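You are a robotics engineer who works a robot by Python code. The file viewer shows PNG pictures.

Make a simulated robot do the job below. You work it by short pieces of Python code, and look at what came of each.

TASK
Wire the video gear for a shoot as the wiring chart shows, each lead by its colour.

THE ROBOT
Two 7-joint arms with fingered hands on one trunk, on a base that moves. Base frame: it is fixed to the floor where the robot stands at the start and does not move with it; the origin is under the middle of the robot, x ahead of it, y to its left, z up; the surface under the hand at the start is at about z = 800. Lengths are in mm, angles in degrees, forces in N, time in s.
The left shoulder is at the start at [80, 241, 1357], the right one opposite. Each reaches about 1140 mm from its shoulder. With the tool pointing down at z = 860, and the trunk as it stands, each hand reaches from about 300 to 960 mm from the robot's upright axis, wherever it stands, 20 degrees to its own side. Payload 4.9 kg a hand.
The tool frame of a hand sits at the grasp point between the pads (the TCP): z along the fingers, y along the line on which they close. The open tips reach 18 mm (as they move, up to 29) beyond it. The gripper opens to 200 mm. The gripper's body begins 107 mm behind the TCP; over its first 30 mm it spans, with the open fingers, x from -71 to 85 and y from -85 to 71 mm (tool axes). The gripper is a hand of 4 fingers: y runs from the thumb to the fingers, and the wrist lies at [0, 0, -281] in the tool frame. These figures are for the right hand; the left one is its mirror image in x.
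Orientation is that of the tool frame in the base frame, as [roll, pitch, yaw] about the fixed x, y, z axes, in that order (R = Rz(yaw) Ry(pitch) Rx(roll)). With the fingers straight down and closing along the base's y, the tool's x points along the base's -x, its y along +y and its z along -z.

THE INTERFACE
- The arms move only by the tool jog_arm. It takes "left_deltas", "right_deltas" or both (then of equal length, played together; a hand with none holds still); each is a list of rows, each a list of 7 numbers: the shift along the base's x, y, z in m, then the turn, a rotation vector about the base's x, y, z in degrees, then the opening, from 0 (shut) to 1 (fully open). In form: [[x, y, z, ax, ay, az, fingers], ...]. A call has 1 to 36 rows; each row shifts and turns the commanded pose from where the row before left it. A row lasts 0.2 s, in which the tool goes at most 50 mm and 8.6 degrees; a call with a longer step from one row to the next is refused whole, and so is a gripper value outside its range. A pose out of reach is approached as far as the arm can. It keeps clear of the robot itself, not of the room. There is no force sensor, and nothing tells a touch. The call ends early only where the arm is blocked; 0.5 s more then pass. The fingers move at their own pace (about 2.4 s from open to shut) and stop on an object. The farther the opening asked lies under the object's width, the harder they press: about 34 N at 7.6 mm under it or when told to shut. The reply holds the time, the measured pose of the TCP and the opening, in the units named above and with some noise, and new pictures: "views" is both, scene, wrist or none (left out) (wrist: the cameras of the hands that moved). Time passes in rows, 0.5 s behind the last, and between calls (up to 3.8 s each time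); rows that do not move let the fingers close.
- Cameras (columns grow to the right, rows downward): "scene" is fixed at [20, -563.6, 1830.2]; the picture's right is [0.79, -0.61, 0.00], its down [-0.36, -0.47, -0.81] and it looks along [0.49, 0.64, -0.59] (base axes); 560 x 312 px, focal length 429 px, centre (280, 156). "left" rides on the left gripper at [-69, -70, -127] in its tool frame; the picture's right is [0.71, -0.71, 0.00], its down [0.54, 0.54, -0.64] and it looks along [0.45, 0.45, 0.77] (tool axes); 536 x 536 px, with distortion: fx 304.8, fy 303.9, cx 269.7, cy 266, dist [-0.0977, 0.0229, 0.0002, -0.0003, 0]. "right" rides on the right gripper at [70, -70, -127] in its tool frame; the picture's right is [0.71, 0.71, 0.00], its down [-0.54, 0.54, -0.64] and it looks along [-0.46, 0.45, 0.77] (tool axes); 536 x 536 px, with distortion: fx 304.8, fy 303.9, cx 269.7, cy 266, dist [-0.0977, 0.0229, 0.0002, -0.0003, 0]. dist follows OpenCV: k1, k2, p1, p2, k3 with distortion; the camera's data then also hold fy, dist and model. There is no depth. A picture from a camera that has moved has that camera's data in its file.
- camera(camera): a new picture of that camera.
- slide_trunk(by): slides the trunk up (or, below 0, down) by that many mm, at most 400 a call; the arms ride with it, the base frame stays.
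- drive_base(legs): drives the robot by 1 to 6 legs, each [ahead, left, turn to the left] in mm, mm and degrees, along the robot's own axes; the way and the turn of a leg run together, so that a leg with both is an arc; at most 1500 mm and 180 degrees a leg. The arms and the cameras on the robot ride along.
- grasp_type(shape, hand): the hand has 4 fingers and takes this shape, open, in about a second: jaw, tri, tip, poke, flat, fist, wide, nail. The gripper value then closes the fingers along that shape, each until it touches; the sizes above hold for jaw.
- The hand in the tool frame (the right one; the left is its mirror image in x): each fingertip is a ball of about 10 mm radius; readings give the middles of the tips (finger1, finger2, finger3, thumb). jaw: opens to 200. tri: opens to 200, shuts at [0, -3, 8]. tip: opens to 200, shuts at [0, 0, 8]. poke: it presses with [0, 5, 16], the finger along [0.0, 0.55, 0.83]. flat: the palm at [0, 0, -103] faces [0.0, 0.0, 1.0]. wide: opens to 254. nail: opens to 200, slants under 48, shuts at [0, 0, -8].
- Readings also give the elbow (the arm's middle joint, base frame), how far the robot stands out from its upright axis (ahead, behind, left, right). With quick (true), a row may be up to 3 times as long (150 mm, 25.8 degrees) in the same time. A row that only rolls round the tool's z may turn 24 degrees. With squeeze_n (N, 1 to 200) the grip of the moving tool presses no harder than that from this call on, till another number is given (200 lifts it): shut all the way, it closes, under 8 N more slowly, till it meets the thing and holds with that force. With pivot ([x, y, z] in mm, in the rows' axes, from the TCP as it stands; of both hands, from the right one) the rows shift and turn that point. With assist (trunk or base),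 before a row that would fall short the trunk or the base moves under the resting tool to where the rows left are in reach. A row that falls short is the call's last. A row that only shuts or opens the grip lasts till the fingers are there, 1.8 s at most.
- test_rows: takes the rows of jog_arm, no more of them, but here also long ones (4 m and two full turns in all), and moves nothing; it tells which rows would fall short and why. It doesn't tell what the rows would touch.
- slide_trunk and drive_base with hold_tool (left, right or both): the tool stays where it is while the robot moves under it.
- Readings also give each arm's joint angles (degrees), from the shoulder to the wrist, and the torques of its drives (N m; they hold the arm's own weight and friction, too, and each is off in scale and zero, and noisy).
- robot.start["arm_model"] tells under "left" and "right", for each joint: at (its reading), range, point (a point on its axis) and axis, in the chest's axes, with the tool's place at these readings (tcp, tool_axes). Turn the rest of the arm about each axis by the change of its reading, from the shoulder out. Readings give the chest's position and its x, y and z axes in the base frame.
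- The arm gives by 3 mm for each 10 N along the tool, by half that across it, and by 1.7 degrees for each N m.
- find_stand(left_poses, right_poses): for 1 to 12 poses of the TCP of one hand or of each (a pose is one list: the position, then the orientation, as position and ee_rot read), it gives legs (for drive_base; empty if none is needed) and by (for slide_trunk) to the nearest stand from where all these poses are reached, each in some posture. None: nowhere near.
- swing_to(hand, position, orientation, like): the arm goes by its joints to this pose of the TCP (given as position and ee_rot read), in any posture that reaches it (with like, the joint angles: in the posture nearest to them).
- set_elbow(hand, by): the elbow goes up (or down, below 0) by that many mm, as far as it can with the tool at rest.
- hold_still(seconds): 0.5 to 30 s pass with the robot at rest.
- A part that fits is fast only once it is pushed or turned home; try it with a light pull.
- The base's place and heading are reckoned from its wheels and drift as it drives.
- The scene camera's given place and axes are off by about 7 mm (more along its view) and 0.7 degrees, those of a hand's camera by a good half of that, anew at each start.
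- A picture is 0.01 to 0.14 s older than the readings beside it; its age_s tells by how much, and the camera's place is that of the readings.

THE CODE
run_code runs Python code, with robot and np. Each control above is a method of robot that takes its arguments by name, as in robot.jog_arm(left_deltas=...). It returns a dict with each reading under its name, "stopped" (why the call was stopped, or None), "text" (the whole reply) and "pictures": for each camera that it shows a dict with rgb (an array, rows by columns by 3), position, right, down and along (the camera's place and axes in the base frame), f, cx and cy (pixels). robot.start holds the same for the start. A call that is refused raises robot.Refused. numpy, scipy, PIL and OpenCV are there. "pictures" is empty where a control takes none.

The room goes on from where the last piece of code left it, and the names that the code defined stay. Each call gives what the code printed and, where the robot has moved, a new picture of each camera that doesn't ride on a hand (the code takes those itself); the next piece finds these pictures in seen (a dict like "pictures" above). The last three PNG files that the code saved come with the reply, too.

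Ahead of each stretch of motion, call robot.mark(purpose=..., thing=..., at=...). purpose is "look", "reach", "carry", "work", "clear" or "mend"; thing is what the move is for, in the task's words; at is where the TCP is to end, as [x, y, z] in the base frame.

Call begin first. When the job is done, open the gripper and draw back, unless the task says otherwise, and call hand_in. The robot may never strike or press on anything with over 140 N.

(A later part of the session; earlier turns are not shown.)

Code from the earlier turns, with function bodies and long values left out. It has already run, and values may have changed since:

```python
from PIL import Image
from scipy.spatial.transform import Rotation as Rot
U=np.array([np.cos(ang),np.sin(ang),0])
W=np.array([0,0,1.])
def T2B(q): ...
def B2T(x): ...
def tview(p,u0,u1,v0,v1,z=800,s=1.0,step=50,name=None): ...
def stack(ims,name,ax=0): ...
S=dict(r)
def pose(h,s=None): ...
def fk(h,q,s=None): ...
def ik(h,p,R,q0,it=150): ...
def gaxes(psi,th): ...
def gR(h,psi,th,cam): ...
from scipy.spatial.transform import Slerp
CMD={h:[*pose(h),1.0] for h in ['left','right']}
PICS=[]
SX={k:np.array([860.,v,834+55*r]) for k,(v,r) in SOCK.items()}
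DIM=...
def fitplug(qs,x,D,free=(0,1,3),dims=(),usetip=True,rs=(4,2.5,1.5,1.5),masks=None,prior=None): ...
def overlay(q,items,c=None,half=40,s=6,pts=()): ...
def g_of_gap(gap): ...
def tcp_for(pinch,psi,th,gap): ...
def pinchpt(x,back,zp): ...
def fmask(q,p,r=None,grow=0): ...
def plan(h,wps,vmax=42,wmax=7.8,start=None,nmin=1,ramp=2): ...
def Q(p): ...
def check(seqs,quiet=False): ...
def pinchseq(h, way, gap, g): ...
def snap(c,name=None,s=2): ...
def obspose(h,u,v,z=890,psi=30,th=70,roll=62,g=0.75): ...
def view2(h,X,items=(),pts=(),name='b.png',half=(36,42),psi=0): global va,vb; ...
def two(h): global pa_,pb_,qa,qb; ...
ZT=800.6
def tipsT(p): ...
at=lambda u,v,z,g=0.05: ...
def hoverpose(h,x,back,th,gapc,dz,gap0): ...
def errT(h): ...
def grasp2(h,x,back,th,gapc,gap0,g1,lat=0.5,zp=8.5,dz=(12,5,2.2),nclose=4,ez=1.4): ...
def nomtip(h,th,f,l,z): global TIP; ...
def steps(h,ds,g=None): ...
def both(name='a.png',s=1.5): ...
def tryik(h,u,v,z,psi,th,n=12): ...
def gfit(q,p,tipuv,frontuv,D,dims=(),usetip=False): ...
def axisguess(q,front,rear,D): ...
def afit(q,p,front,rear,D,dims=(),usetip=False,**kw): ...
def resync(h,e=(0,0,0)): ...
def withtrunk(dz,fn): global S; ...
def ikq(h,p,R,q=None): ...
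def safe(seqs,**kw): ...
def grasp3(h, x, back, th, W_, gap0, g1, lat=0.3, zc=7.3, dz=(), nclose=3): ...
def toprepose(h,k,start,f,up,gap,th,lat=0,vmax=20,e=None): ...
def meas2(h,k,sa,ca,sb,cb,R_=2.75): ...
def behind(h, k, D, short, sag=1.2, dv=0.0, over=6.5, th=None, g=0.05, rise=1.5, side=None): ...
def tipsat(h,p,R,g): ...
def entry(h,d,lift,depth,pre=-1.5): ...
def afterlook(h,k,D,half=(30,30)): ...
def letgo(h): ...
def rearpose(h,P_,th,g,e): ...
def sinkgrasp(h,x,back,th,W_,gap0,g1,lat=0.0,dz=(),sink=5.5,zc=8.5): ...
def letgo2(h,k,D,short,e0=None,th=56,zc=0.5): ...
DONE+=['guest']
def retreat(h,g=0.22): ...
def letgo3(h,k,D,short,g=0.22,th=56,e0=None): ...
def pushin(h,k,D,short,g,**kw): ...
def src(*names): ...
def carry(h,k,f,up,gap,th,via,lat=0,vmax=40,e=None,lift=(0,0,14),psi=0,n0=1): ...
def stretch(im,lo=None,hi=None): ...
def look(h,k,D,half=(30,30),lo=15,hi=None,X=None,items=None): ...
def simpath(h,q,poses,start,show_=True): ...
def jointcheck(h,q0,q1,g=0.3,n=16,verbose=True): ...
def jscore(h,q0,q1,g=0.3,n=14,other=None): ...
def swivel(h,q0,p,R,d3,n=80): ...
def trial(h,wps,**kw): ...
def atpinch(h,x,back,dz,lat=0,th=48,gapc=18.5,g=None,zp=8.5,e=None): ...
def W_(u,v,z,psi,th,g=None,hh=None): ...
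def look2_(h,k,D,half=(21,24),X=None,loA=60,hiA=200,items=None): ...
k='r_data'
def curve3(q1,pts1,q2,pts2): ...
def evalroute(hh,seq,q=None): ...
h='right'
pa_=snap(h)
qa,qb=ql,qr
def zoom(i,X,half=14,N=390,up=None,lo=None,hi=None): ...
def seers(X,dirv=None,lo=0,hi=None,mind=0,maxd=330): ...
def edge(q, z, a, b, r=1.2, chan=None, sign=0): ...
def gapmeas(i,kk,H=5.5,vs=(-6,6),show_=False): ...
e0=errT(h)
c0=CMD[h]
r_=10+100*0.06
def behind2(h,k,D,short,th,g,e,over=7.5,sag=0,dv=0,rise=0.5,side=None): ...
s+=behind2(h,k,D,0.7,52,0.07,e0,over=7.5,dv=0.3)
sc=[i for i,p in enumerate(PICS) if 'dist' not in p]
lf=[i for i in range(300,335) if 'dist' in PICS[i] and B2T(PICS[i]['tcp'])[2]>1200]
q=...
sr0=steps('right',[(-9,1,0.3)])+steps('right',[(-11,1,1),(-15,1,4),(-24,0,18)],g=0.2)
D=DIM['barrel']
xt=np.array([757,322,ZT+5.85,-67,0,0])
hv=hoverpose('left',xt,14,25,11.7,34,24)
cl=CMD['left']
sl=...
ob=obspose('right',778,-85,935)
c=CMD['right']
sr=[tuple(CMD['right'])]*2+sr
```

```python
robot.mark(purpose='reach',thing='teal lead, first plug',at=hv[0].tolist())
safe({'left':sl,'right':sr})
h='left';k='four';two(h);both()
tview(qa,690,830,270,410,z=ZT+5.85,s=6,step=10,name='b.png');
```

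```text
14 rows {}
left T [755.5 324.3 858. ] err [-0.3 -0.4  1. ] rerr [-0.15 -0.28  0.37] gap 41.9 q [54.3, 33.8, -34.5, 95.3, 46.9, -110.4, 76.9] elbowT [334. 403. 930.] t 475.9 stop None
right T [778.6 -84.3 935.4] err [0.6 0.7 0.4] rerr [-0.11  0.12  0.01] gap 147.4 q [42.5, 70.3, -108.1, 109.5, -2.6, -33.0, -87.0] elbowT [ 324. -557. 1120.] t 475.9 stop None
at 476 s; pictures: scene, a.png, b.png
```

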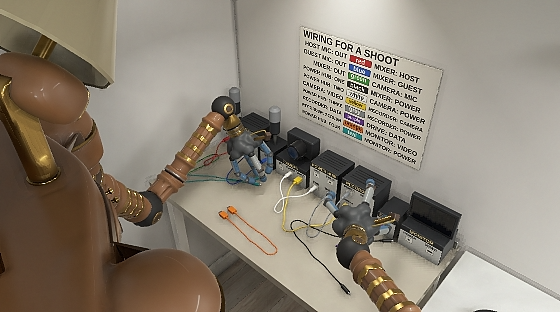

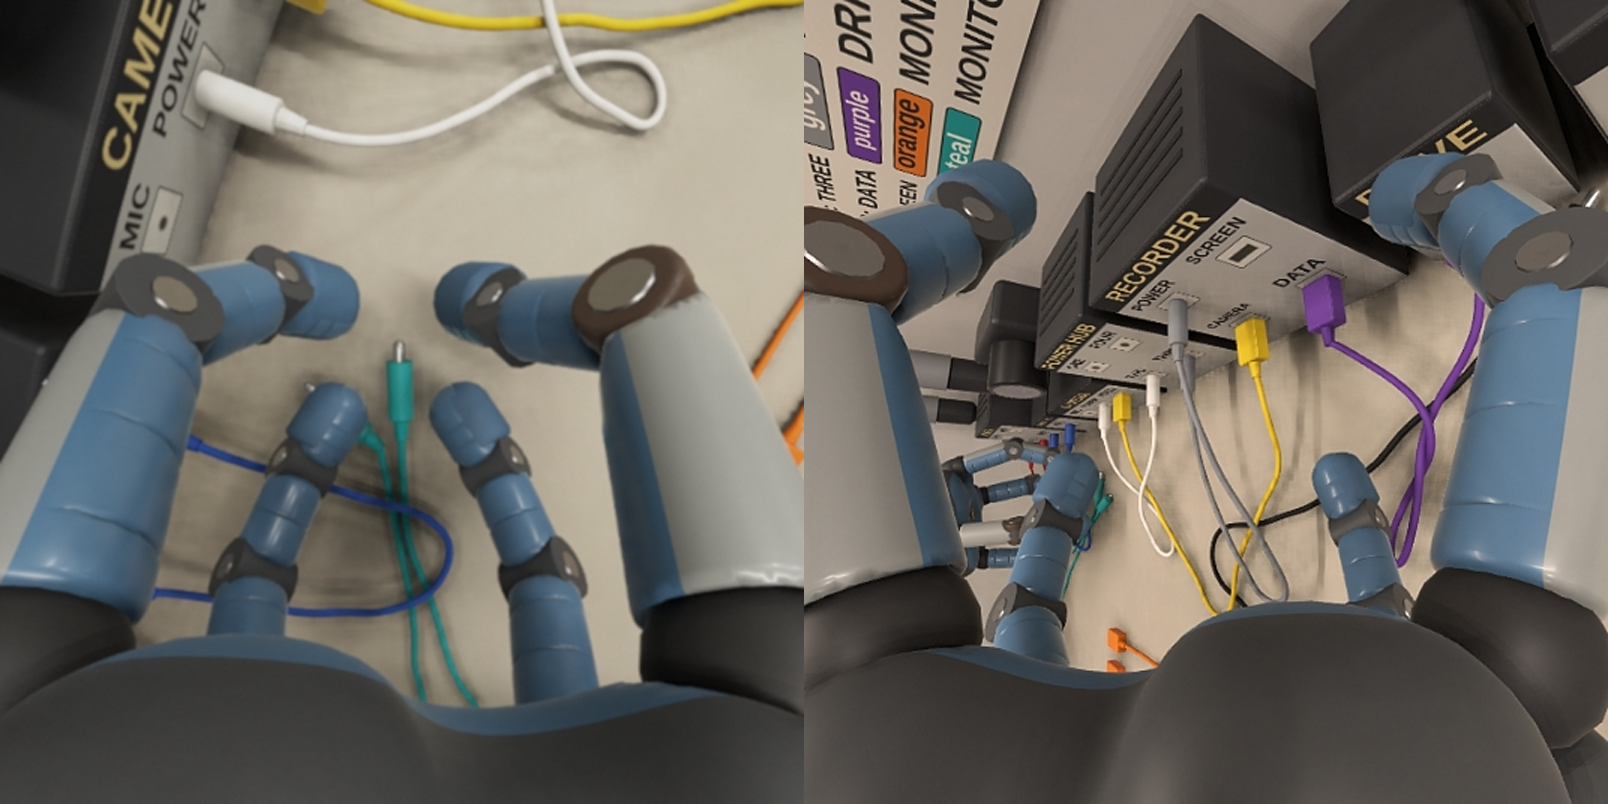

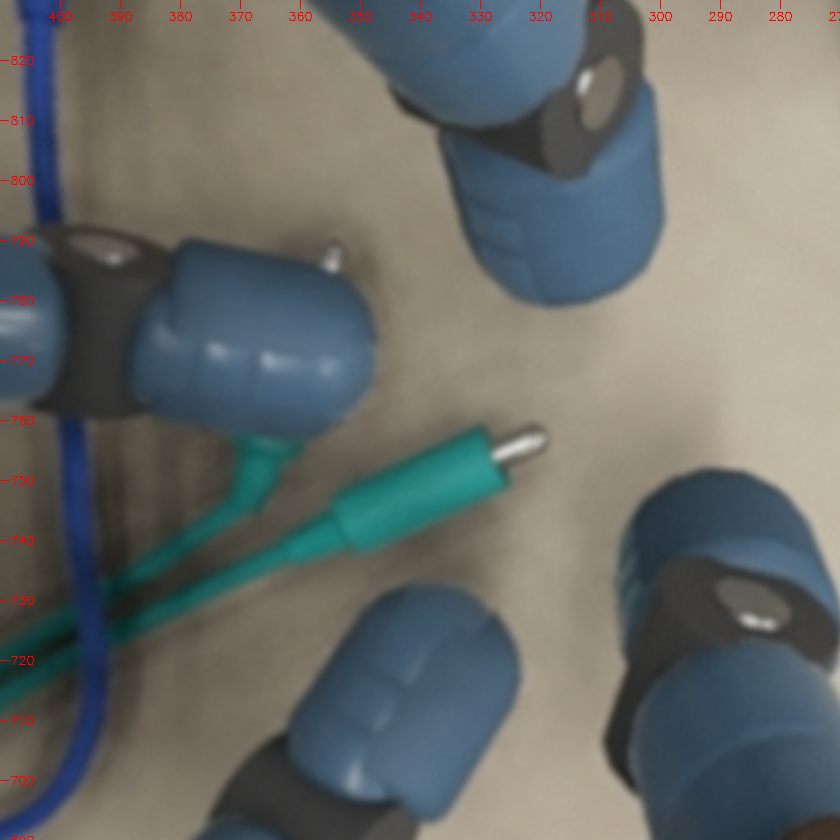

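```python
xt,_=afit(qa,pa_,np.array([399,362])/1.5,np.array([402,421])/1.5,D,usetip=True)
e=errT(h); f_=B2T(gaxes(xt[3],0)[0]); l_=B2T(gaxes(xt[3],0)[1])
def rp_(P_,psi,th,gap): return (tcp_for(T2B(np.array(P_)-e),psi,th,gap),gR(h,psi,th,'top'),g_of_gap(gap))
P0=xt[:3]-f_*12; zc=ZT+5.85+np.sqrt(15.85**2-13**2)
s=[rp_([*P0[:2],z],xt[3],th,6) for z,th in ((zc+20,27),(zc+9,30),(zc+2,30),(zc-2.2,30))]
dr=np.array([np.cos(np.radians(-70)),np.sin(np.radians(-70))])
s+=[rp_([*(P0[:2]+dr*a),zc-2.2],xt[3]-3*a/45,30,6) for a in (5,15,27,38,45)]
P1=P0[:2]+dr*45; xn=np.r_[P1+dr*12,ZT+5.85,xt[3]-3,0,0]
s+=[rp_([*P1,zc+5],xn[3],31,6)]; hv=hoverpose(h,xn,22.5,42,11.7,13,20)
s+=plan(h,[hv],start=s[-1],vmax=10,wmax=6,ramp=1)
robot.mark(purpose='work',thing='teal lead, first plug',at=hv[0].tolist())
safe({h:s},squeeze_n=20)
two(h); both(); tview(qa,690,830,250,390,z=ZT+5.85,s=6,step=10,name='b.png');
```

```text
[754.2 327.6 806.4 -65.1   0.    0. ] {} 0.37
12 rows {'table': (1.8, ('left', 'tip', 8))}
left T [763.4 297.4 840.1] err [ 0.8 -2.4  1.4] rerr [ 0.14 -0.1   0.13] gap 36.1 q [54.7, 28.8, -29.6, 91.3, 57.5, -102.3, 69.8] elbowT [312. 383. 908.] t 478.8 stop None
at 479 s; pictures: scene, a.png, b.png
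```

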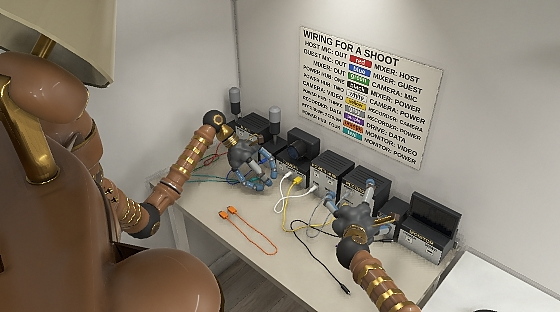

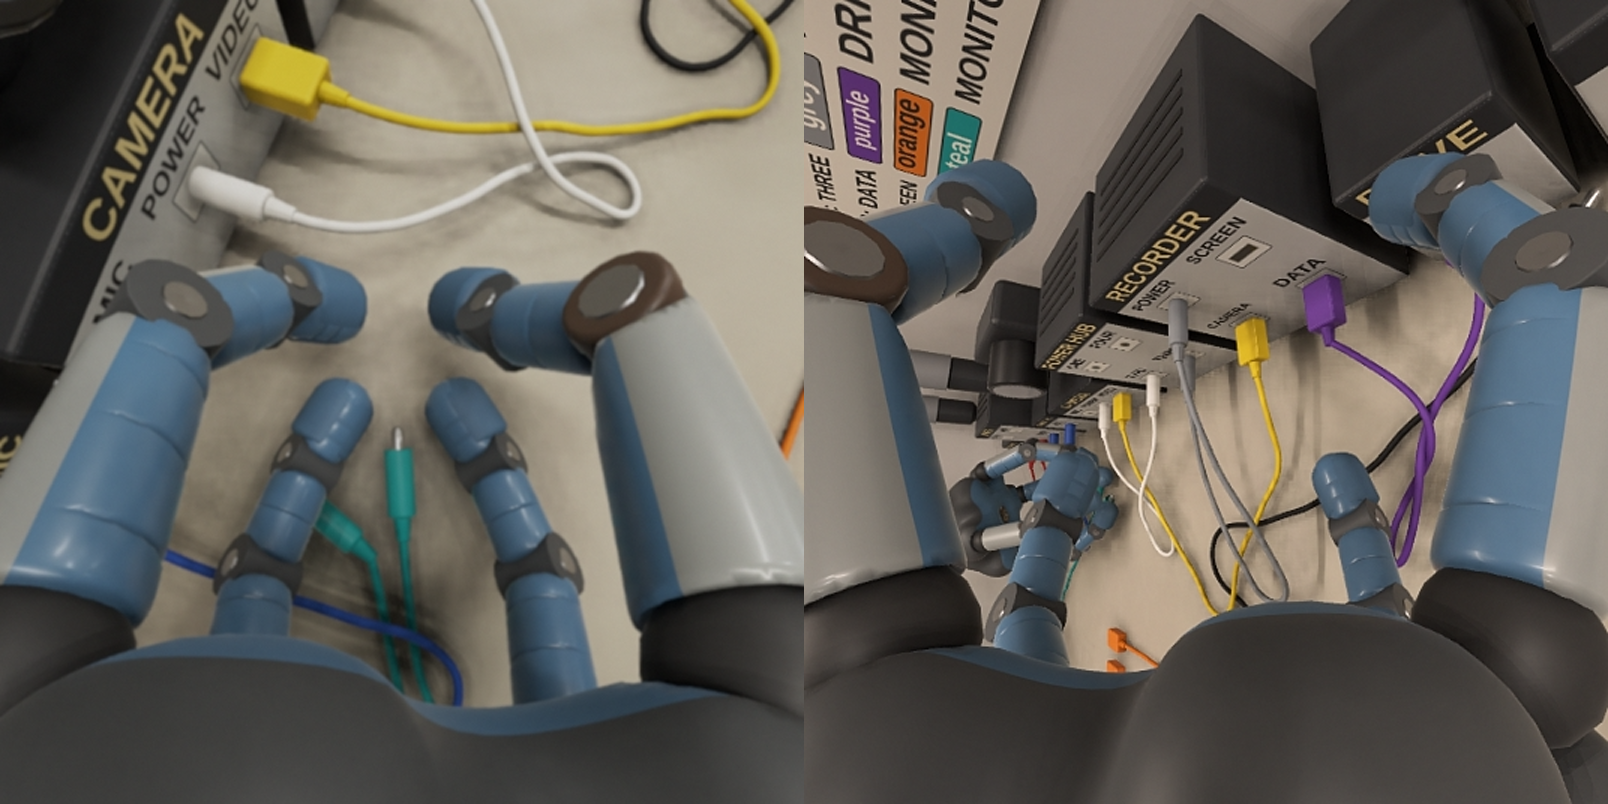

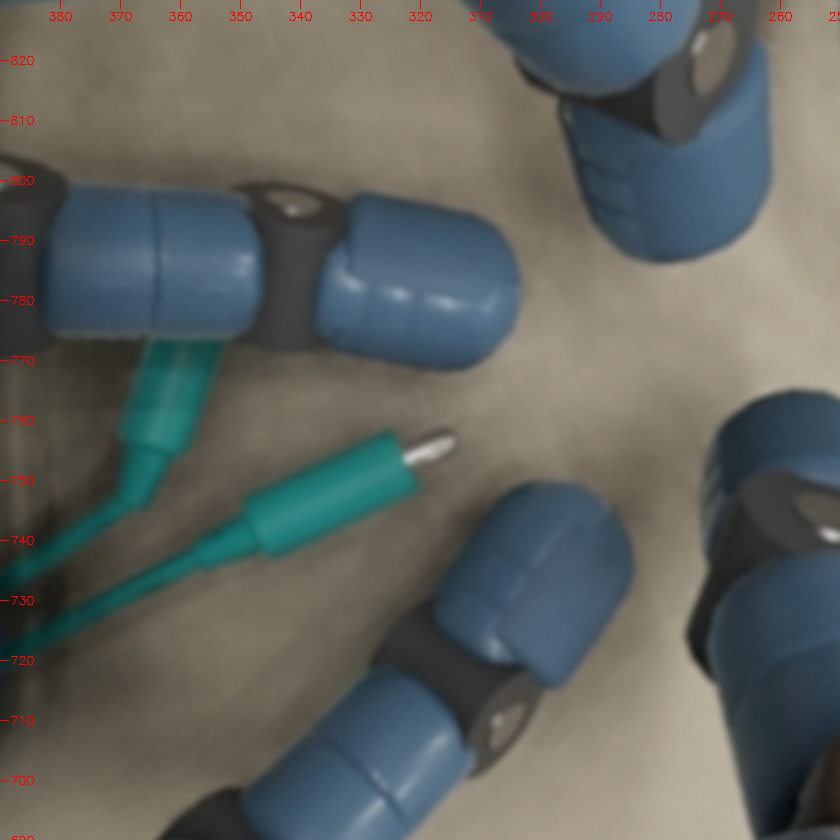

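```python
xt,_=afit(qa,pa_,np.array([398,451])/1.5,np.array([402,517])/1.5,D,usetip=True)
e=np.array([0.3,-1.0,1.2]); f_=B2T(gaxes(xt[3],0)[0])
def rp2(P_,psi,th,gap,g): return (tcp_for(T2B(np.array(P_)-e),psi,th,gap),gR(h,psi,th,'top'),g)
P0=xt[:3]-f_*10; g0=g_of_gap(16); g1=0.06; zc=ZT+8.3
s=[rp2([*(P0[:2]+f_[:2]*a),z],xt[3],th,11.7,g0) for a,z,th in ((8,zc+12,36),(1,zc+7,30),(0,zc+1.5,28))]
s+=[rp2([*P0[:2],zc],xt[3],28,11.7,g1)]*2
robot.mark(purpose='mend',thing='teal lead, first plug',at=s[-1][0].tolist())
safe({h:s},squeeze_n=8); print(S['left_fingertips'])
pa_=snap(h);qa=Q(pa_); print(tipsT(pa_).round(1)); Image.fromarray(overlay(qa,[(xt,D)],half=70,s=6)).save('a.png')
```

```text
[753.4 322.6 806.4 -64.8   0.    0. ] {} 0.38
5 rows {'table': (-2.4, ('left', 'tip', 2))}
left T [753.2 322.6 824.9] err [-0.  -0.8  2.7] rerr [ 0.12  0.06 -0.07] gap 15.0 q [55.0, 30.0, -33.6, 94.4, 45.9, -106.6, 74.7] elbowT [316. 387. 913.] t 480.2 stop None
[[-15.2, 0.3, 6.5], [-2.2, 15.5, 6.8], [17.6, -1.0, 8.2], [0.1, -15.1, 6.7]]
[[768.4 316.1 824.1]
 [762.3 332.6 814.5]
 [738.5 322.9 812.2]
 [748.8 306.7 823.9]]
at 480 s; pictures: scene, a.png
```

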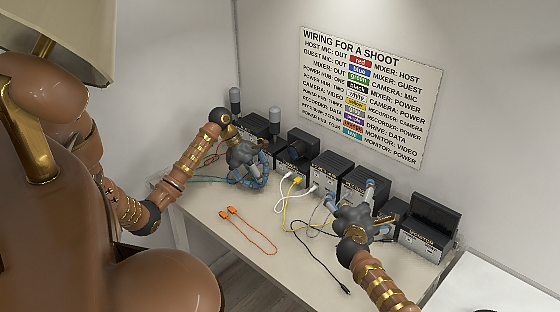

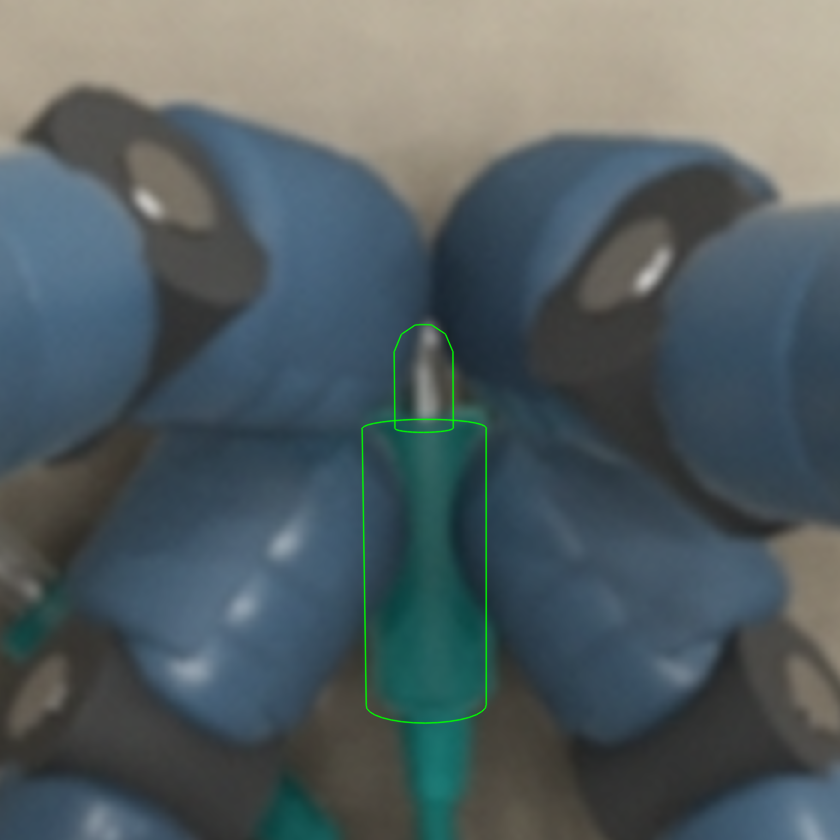

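```python
dr=np.array([np.cos(np.radians(-68)),np.sin(np.radians(-68))])
s=[rp2([*(P0[:2]+dr*a),zc-0.3],xt[3]-2*a/42,28,11.7,g1) for a in (5,15,27,37,42)]
P1=P0[:2]+dr*42; xn=np.r_[P1+dr*10,ZT+5.85,xt[3]-2,0,0]
s+=[rp2([*P1,zc+1.5],xn[3],28,11.7,g_of_gap(20)),rp2([*P1,zc+4],xn[3],29,11.7,g_of_gap(20))]; hv=hoverpose(h,xn,22.5,42,11.7,11,20)
s+=plan(h,[hv],start=s[-1],vmax=10,wmax=6,ramp=1)
safe({h:s})
two(h); both(); tview(qa,690,830,250,390,z=ZT+5.85,s=6,step=10,name='b.png');
```

```text
10 rows {'table': (-3.3, ('left', 'tip', 5))}
left T [762.1 297.5 837.6] err [-0.2 -0.7  0.9] rerr [-0.07  0.16  0.21] gap 37.8 q [54.7, 27.9, -29.2, 92.1, 56.9, -101.9, 70.9] elbowT [301. 378. 906.] t 482.9 stop None
at 483 s; pictures: scene, a.png, b.png
```

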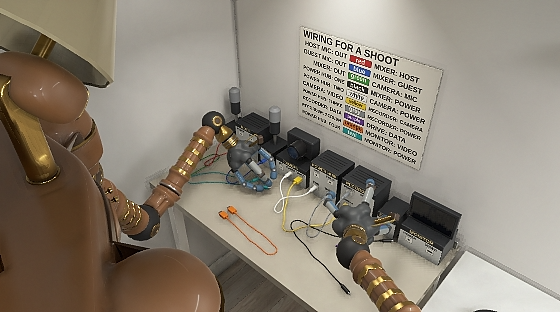

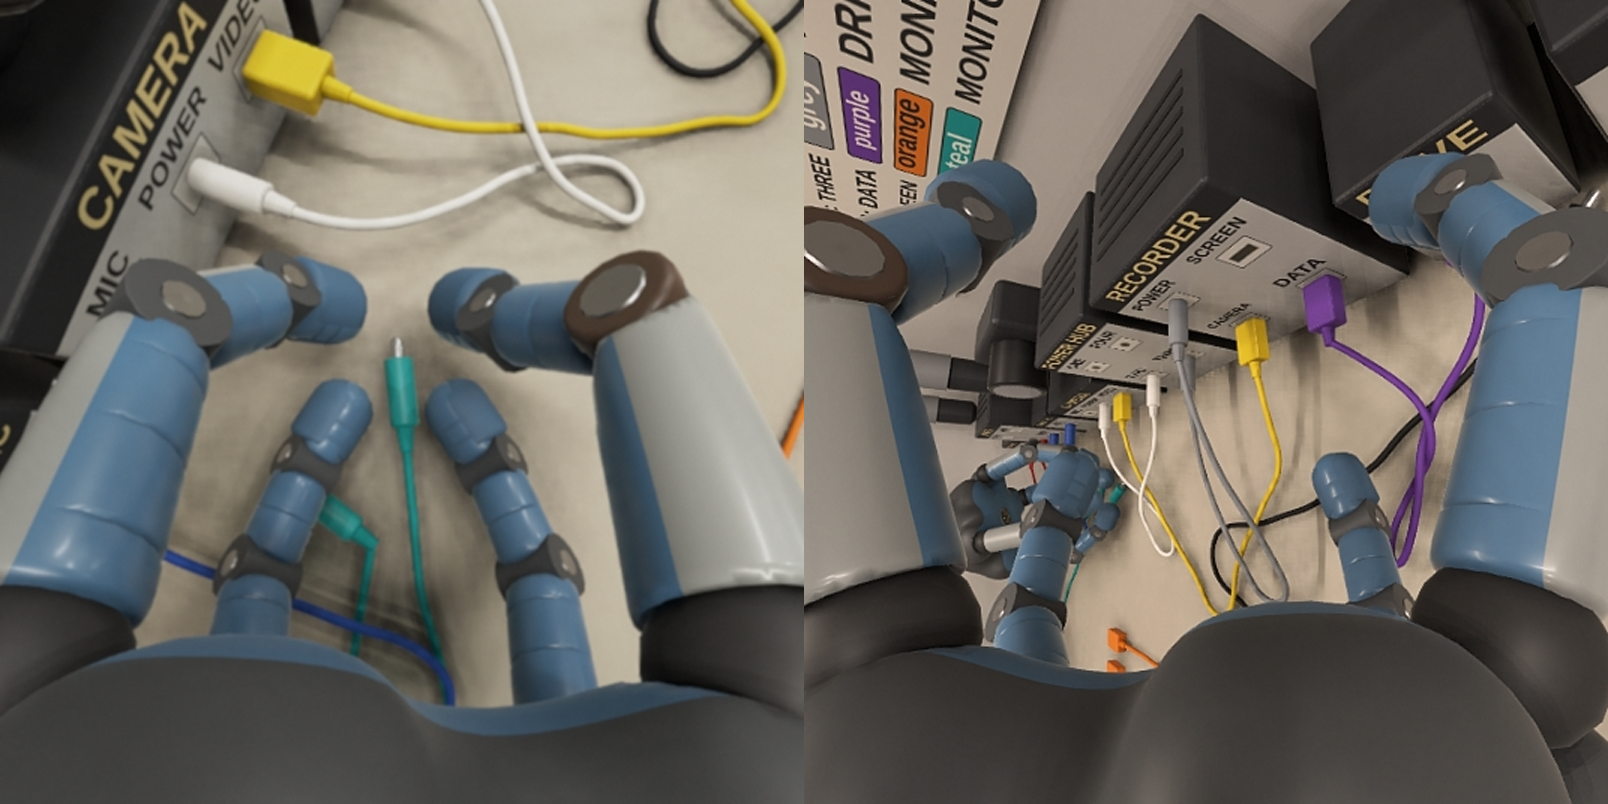

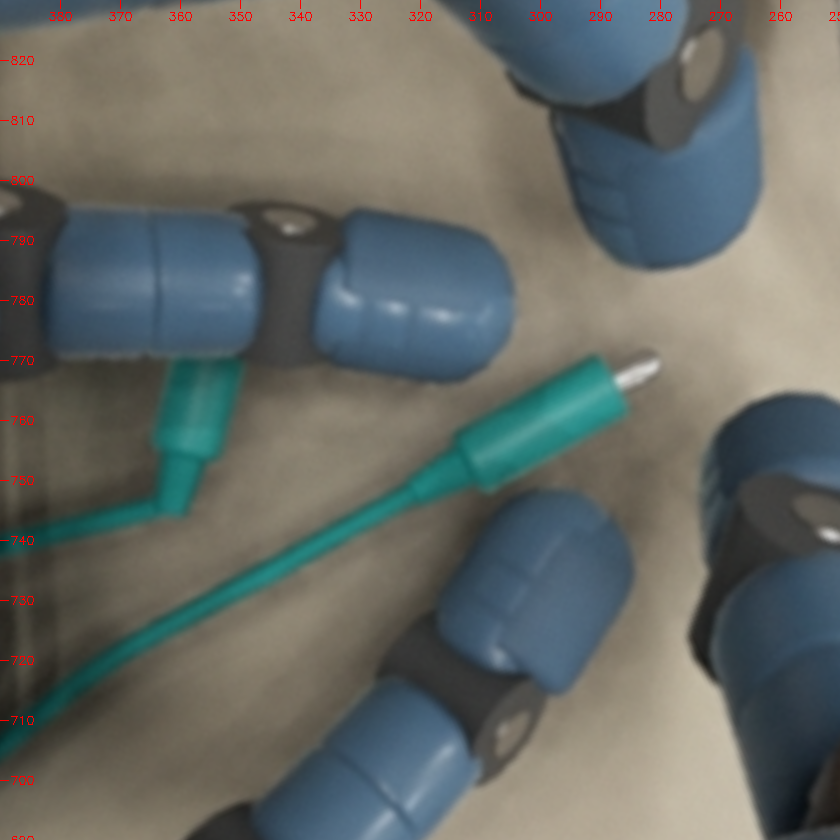

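```python
xt,_=afit(qa,pa_,np.array([398,358])/1.5,np.array([404,425])/1.5,D,usetip=True)
s=grasp3(h,xt,22.8,42,11.7,17,0.04,lat=0.0,dz=(7,3),nclose=4)
robot.mark(purpose='reach',thing='teal lead, first plug',at=s[-1][0].tolist())
safe({h:s},squeeze_n=20)
print(S['left_fingertips']); pa_=snap(h); qa=Q(pa_); print(tipsT(pa_).round(1)); 
Image.fromarray(overlay(qa,[(xt,D)],half=60,s=6)).save('a.png')
```

```text
[766.2 288.6 806.4 -59.5   0.    0. ] {} 0.35
6 rows {'table': (-2.4, ('left', 'tip', 1))}
left T [758.4 303.8 824. ] err [0.2 0.3 0.5] rerr [0.25 0.01 0.09] gap 7.4 q [55.6, 24.0, -28.5, 95.7, 52.9, -99.0, 74.6] elbowT [284. 362. 888.] t 484.6 stop None
[[-13.9, -0.5, 7.0], [-2.9, 15.5, 9.0], [15.2, -1.2, 8.5], [-0.1, -13.5, 7.4]]
[[772.8 298.  825.6]
 [769.3 310.9 811.4]
 [747.5 299.4 811. ]
 [756.4 288.5 824.9]]
at 485 s; pictures: scene, a.png
```

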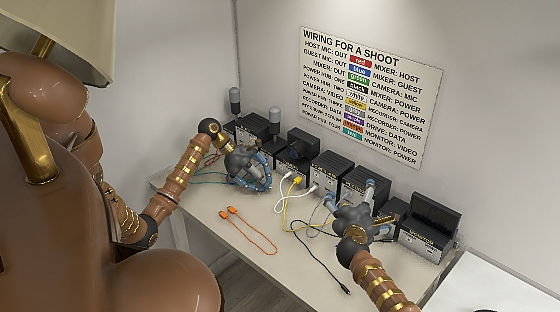

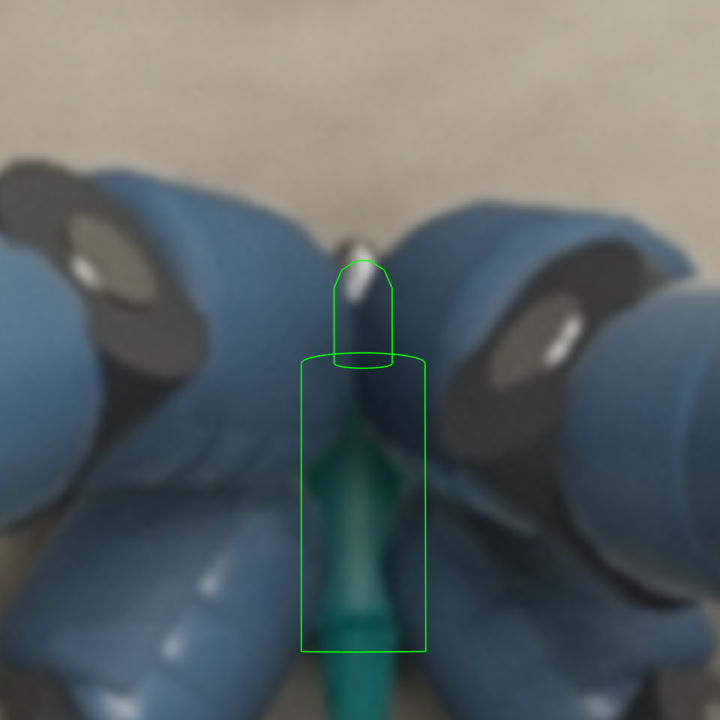

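```python
pa_=snap(h); qa=Q(pa_); print(pa_['tips'],S['left_finger_gap'],S['time_s']); print(tipsT(pa_).round(1))
Image.fromarray(overlay(qa,[(xt,D)],half=60,s=6)).save('a.png')
```

```text
[[-13.9  -0.5   7. ]
 [ -2.9  15.5   9. ]
 [ 15.2  -1.2   8.5]
 [ -0.1 -13.5   7.4]] 7.4 484.6
[[772.8 298.  825.6]
 [769.3 310.9 811.4]
 [747.5 299.4 811. ]
 [756.4 288.5 824.9]]
at 485 s; pictures: a.png
```

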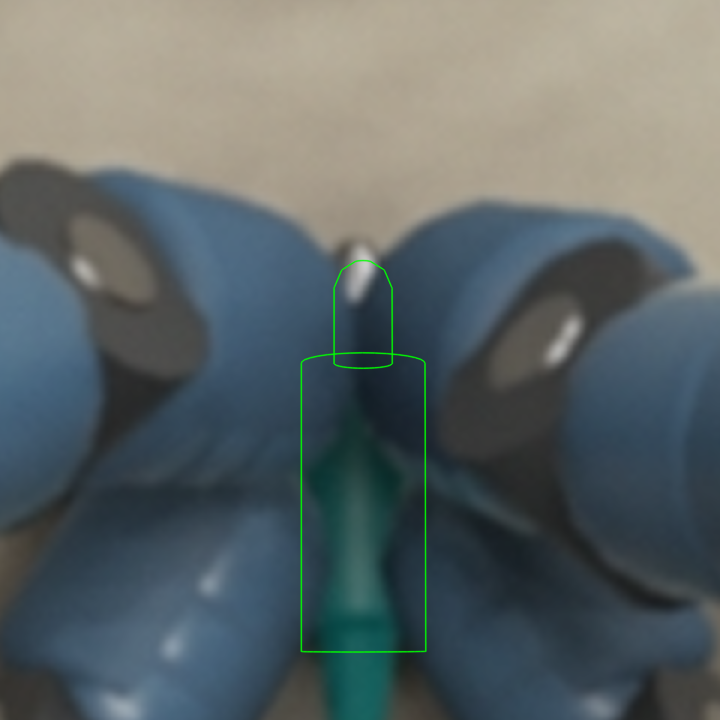

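```python
s=steps(h,[(0,0,-2.5),(0,0,-4),(0,0,-4.1),(0,0,-4.2)],g=0.022)
safe({h:s},squeeze_n=20)
print(S['left_fingertips']); pa_=snap(h); qa=Q(pa_); print(tipsT(pa_).round(1)); 
Image.fromarray(overlay(qa,[(xt,D)],half=60,s=6)).save('a.png')
```

```text
4 rows {'table': (-3.0, ('left', 'tip', 3))}
left T [758.1 304.7 821.7] err [-0.   1.3  2.4] rerr [ 0.15 -0.08  0.05] gap 7.5 q [55.6, 23.9, -28.5, 95.4, 52.7, -98.8, 74.2] elbowT [284. 364. 890.] t 486.0 stop None
[[-9.8, -0.1, 6.4], [-3.8, 11.8, 6.7], [12.3, -4.8, 8.0], [0.1, -10.3, 6.2]]
[[768.9 300.  821.6]
 [767.8 310.1 813. ]
 [748.4 297.4 812.2]
 [756.6 292.8 821.9]]
at 486 s; pictures: scene, a.png
```

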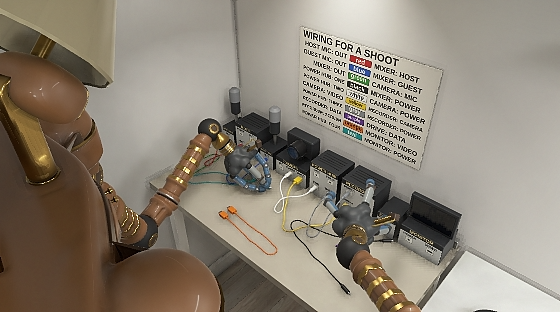

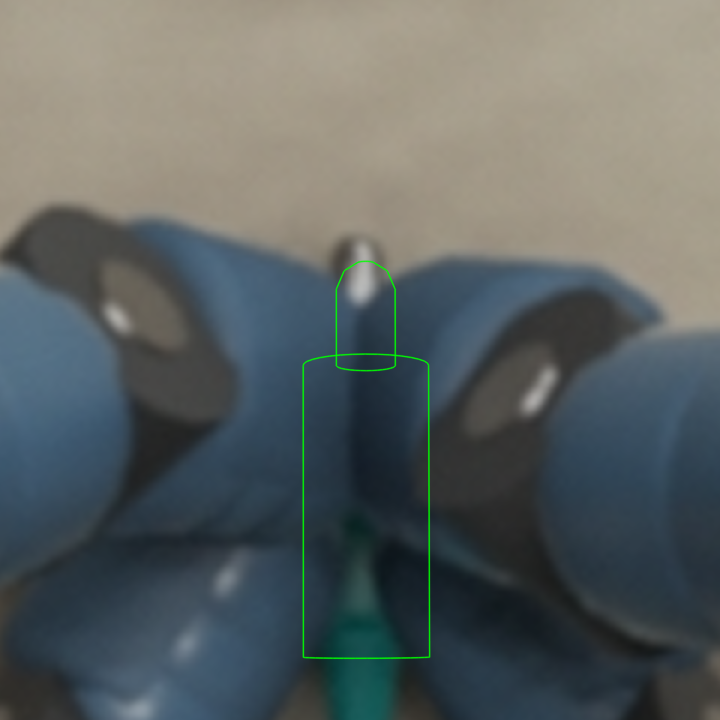

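```python
robot.mark(purpose='carry',thing='teal lead to the power hub FOUR socket',at=T2B([820,80,906]).tolist())
s=steps(h,[(0,0,6),(0,-2,17)])
safe({h:s})
print(S['left_fingertips']); two(h); print(tipsT(pa_).round(1)); 
X=pa_['tcp']+T2B([5,-10,-13]); view2(h,X,half=(32,40),psi=-60,items=[(xt,D)])
```

```text
2 rows {'table': (3.0, ('left', 'tip', 0))}
left T [757.2 300.6 837.4] err [-0.9 -0.8  1.1] rerr [ 0.34  0.   -0.06] gap 7.4 q [56.5, 24.7, -29.9, 97.2, 53.6, -99.6, 76.4] elbowT [287. 369. 889.] t 486.9 stop None
[[-9.8, -0.1, 6.4], [-2.2, 12.3, 7.7], [13.7, -2.8, 8.1], [-0.2, -10.7, 6.1]]
[[767.9 295.9 837.3]
 [766.  306.  826.9]
 [747.  295.  826.2]
 [755.8 288.4 838. ]]
at 487 s; pictures: scene, b.png
```

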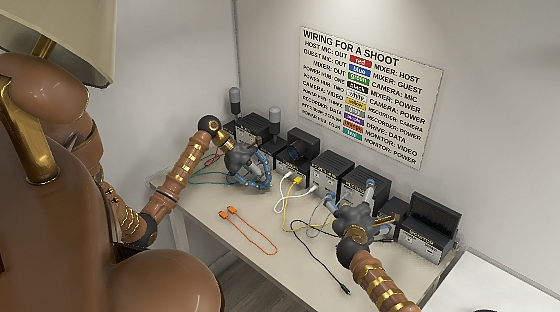

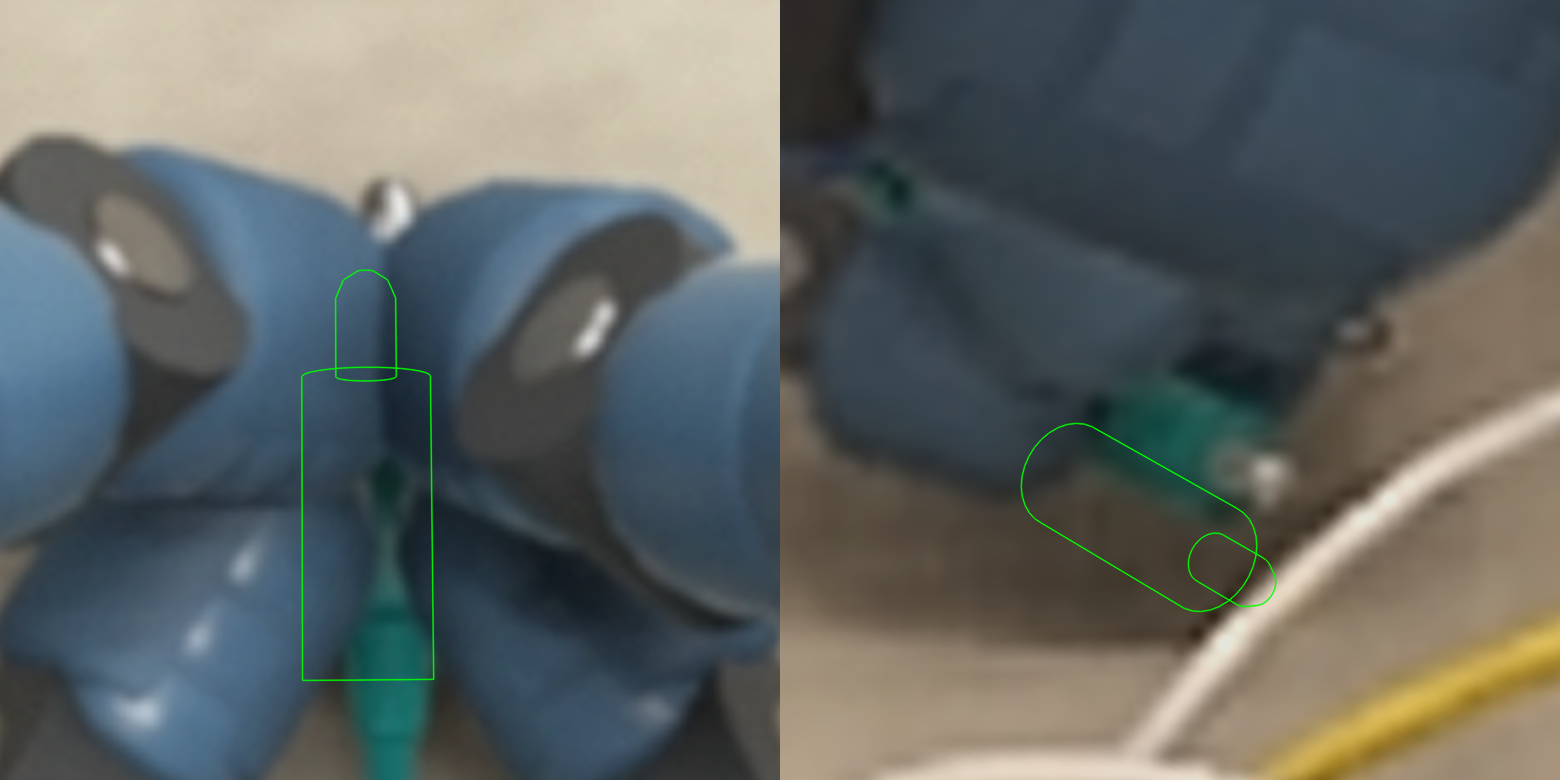

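```python
robot.mark(purpose='mend',thing='teal lead, first plug',at=(pose(h)[0]-W*12).tolist())
s=steps(h,[(0,0,-7),(0,0,-10.5)])+steps(h,[(0,0,-10),(0,0,-9),(0,0,-8.5)],g=g_of_gap(18))
safe({h:s},squeeze_n=4)
print(S['left_fingertips']); pa_=snap(h); qa=Q(pa_); print(tipsT(pa_).round(1))
x0=xt.copy(); x0[:2]+=[1.5,-3.5]
xt,_,e_=fitplug([qa],x0,D,free=(0,1,3),masks=[fmask(qa,pa_)],rs=(5,3,2,1.5)); print(xt.round(1),e_)
Image.fromarray(overlay(qa,[(xt,D)],half=60,s=6)).save('a.png')
```

```text
5 rows {'table': (-3.0, ('left', 'tip', 2))}
left T [758.4 300.9 829.8] err [ 0.2 -0.5  2. ] rerr [ 0.49 -0.22 -0.06] gap 32.7 q [56.3, 24.4, -29.9, 96.7, 53.2, -99.1, 75.6] elbowT [286. 362. 890.] t 489.3 stop None
[[-26.5, -1.3, 8.7], [-0.8, 26.9, 7.7], [26.8, -0.1, 8.9], [-0.5, -26.7, 6.7]]
[[784.1 292.2 836.5]
 [771.  318.4 811.9]
 [738.  298.4 810.5]
 [751.9 275.3 837.4]]
[765.2 285.8 806.4 -60.2   0.    0. ] 0.4441456733214312
at 490 s; pictures: scene, a.png
```

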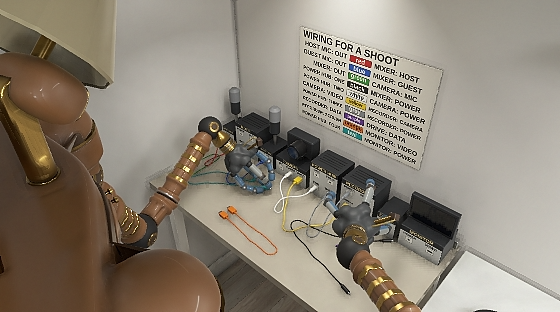

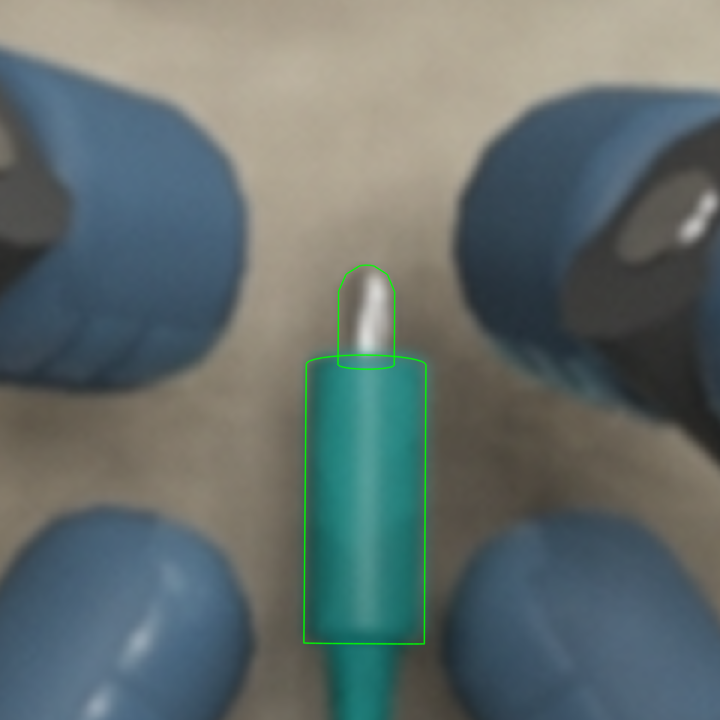

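```python
def grasp4(h,x,back,th,W_,gap0,g1,e,zc=5.5,sink=1.5,lat=0.0,dz=()):
    l=B2T(gaxes(x[3],0)[1]); P_=B2T(pinchpt(x,back,ZT+zc))+l*lat-e; g0=g_of_gap(gap0)
    w=lambda d_:[(P_+[0,0,d_],x[3],th)]
    s=[]
    for d_ in tuple(dz)+(0.6,0.0): s+=pinchseq(h,w(d_),W_,g0)
    for d_ in (-sink*0.6,-sink,-sink-.1,-sink-.2): s+=pinchseq(h,w(d_),W_,g1)
    return s
e=np.array([0.2,-0.3,1.0])
s=grasp4(h,xt,22.8,42,11.7,17,0.035,e,dz=(3,)); print([B2T(a[0]).round(1) for a in s])
safe({h:s},squeeze_n=20)
print(S['left_fingertips']); pa_=snap(h); qa=Q(pa_); print(tipsT(pa_).round(1)); 
Image.fromarray(overlay(qa,[(xt,D)],half=60,s=6)).save('a.png')
```

```text
[array([756.9, 300.3, 824.7]), array([756.9, 300.3, 822.3]), array([756.9, 300.3, 821.7]), array([756.9, 300.3, 820.8]), array([756.9, 300.3, 820.2]), array([756.9, 300.3, 820.1]), array([756.9, 300.3, 820. ])]
7 rows {'table': (-7.3, ('left', 'tip', 2))}
left T [757.2 300.7 820.8] err [0.3 0.4 0.8] rerr [0.2  0.32 0.09] gap 17.7 q [56.2, 24.2, -29.8, 95.4, 53.3, -98.8, 74.5] elbowT [284. 365. 888.] t 496.1 stop None
[[-9.0, 0.9, 2.6], [-3.9, 13.1, 5.3], [11.3, -3.0, 4.5], [-0.1, -11.0, 3.7]]
[[766.3 299.  822.6]
 [767.  307.8 812.5]
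 [747.8 296.9 813.6]
 [754.7 289.6 823.3]]
at 496 s; pictures: scene, a.png
```

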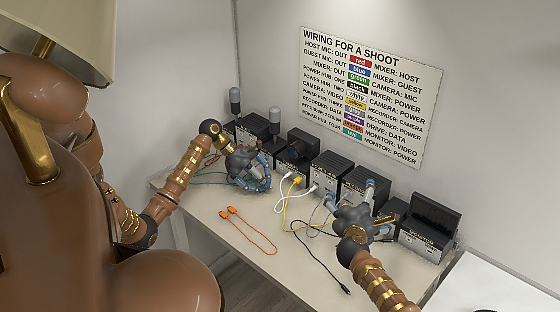

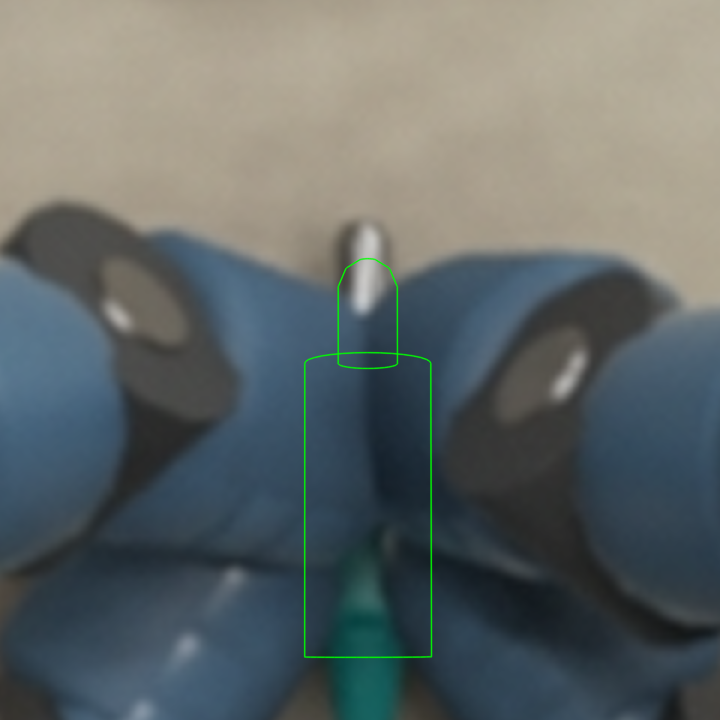

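```python
s=carry(h,k,29,-11,6.5,42,[([755,255,868],0.2),([762,140,912],0.8)],e=np.array([-0.3,0,1.0]),lat=0,vmax=36)
robot.mark(purpose='carry',thing='teal lead to the power hub FOUR socket',at=s[-1][0].tolist())
safe({h:s})
look(h,k,D,half=(22,24),X=T2B(SX[k]+[-10,0,0]),items=[]); both()
```

```text
13 rows {}
left T [820.1  79.7 904.7] err [-0.2 -0.  -0.5] rerr [-0.07  0.14  0.06] gap 17.7 q [25.9, 24.4, -39.3, 111.5, -2.0, -92.1, 160.4] elbowT [330. 258. 890.] t 500.2 stop None
[[-9.0, 0.9, 2.6], [-3.9, 13.1, 5.3], [11.3, -3.0, 4.5], [-0.1, -11.0, 3.7]]
[[826.1, 86.7, 906.6], [818.8, 91.7, 896.4], [818.8, 69.5, 897.4], [828.5, 72.0, 907.2]]
at 500 s; pictures: scene, b.png, a.png
```

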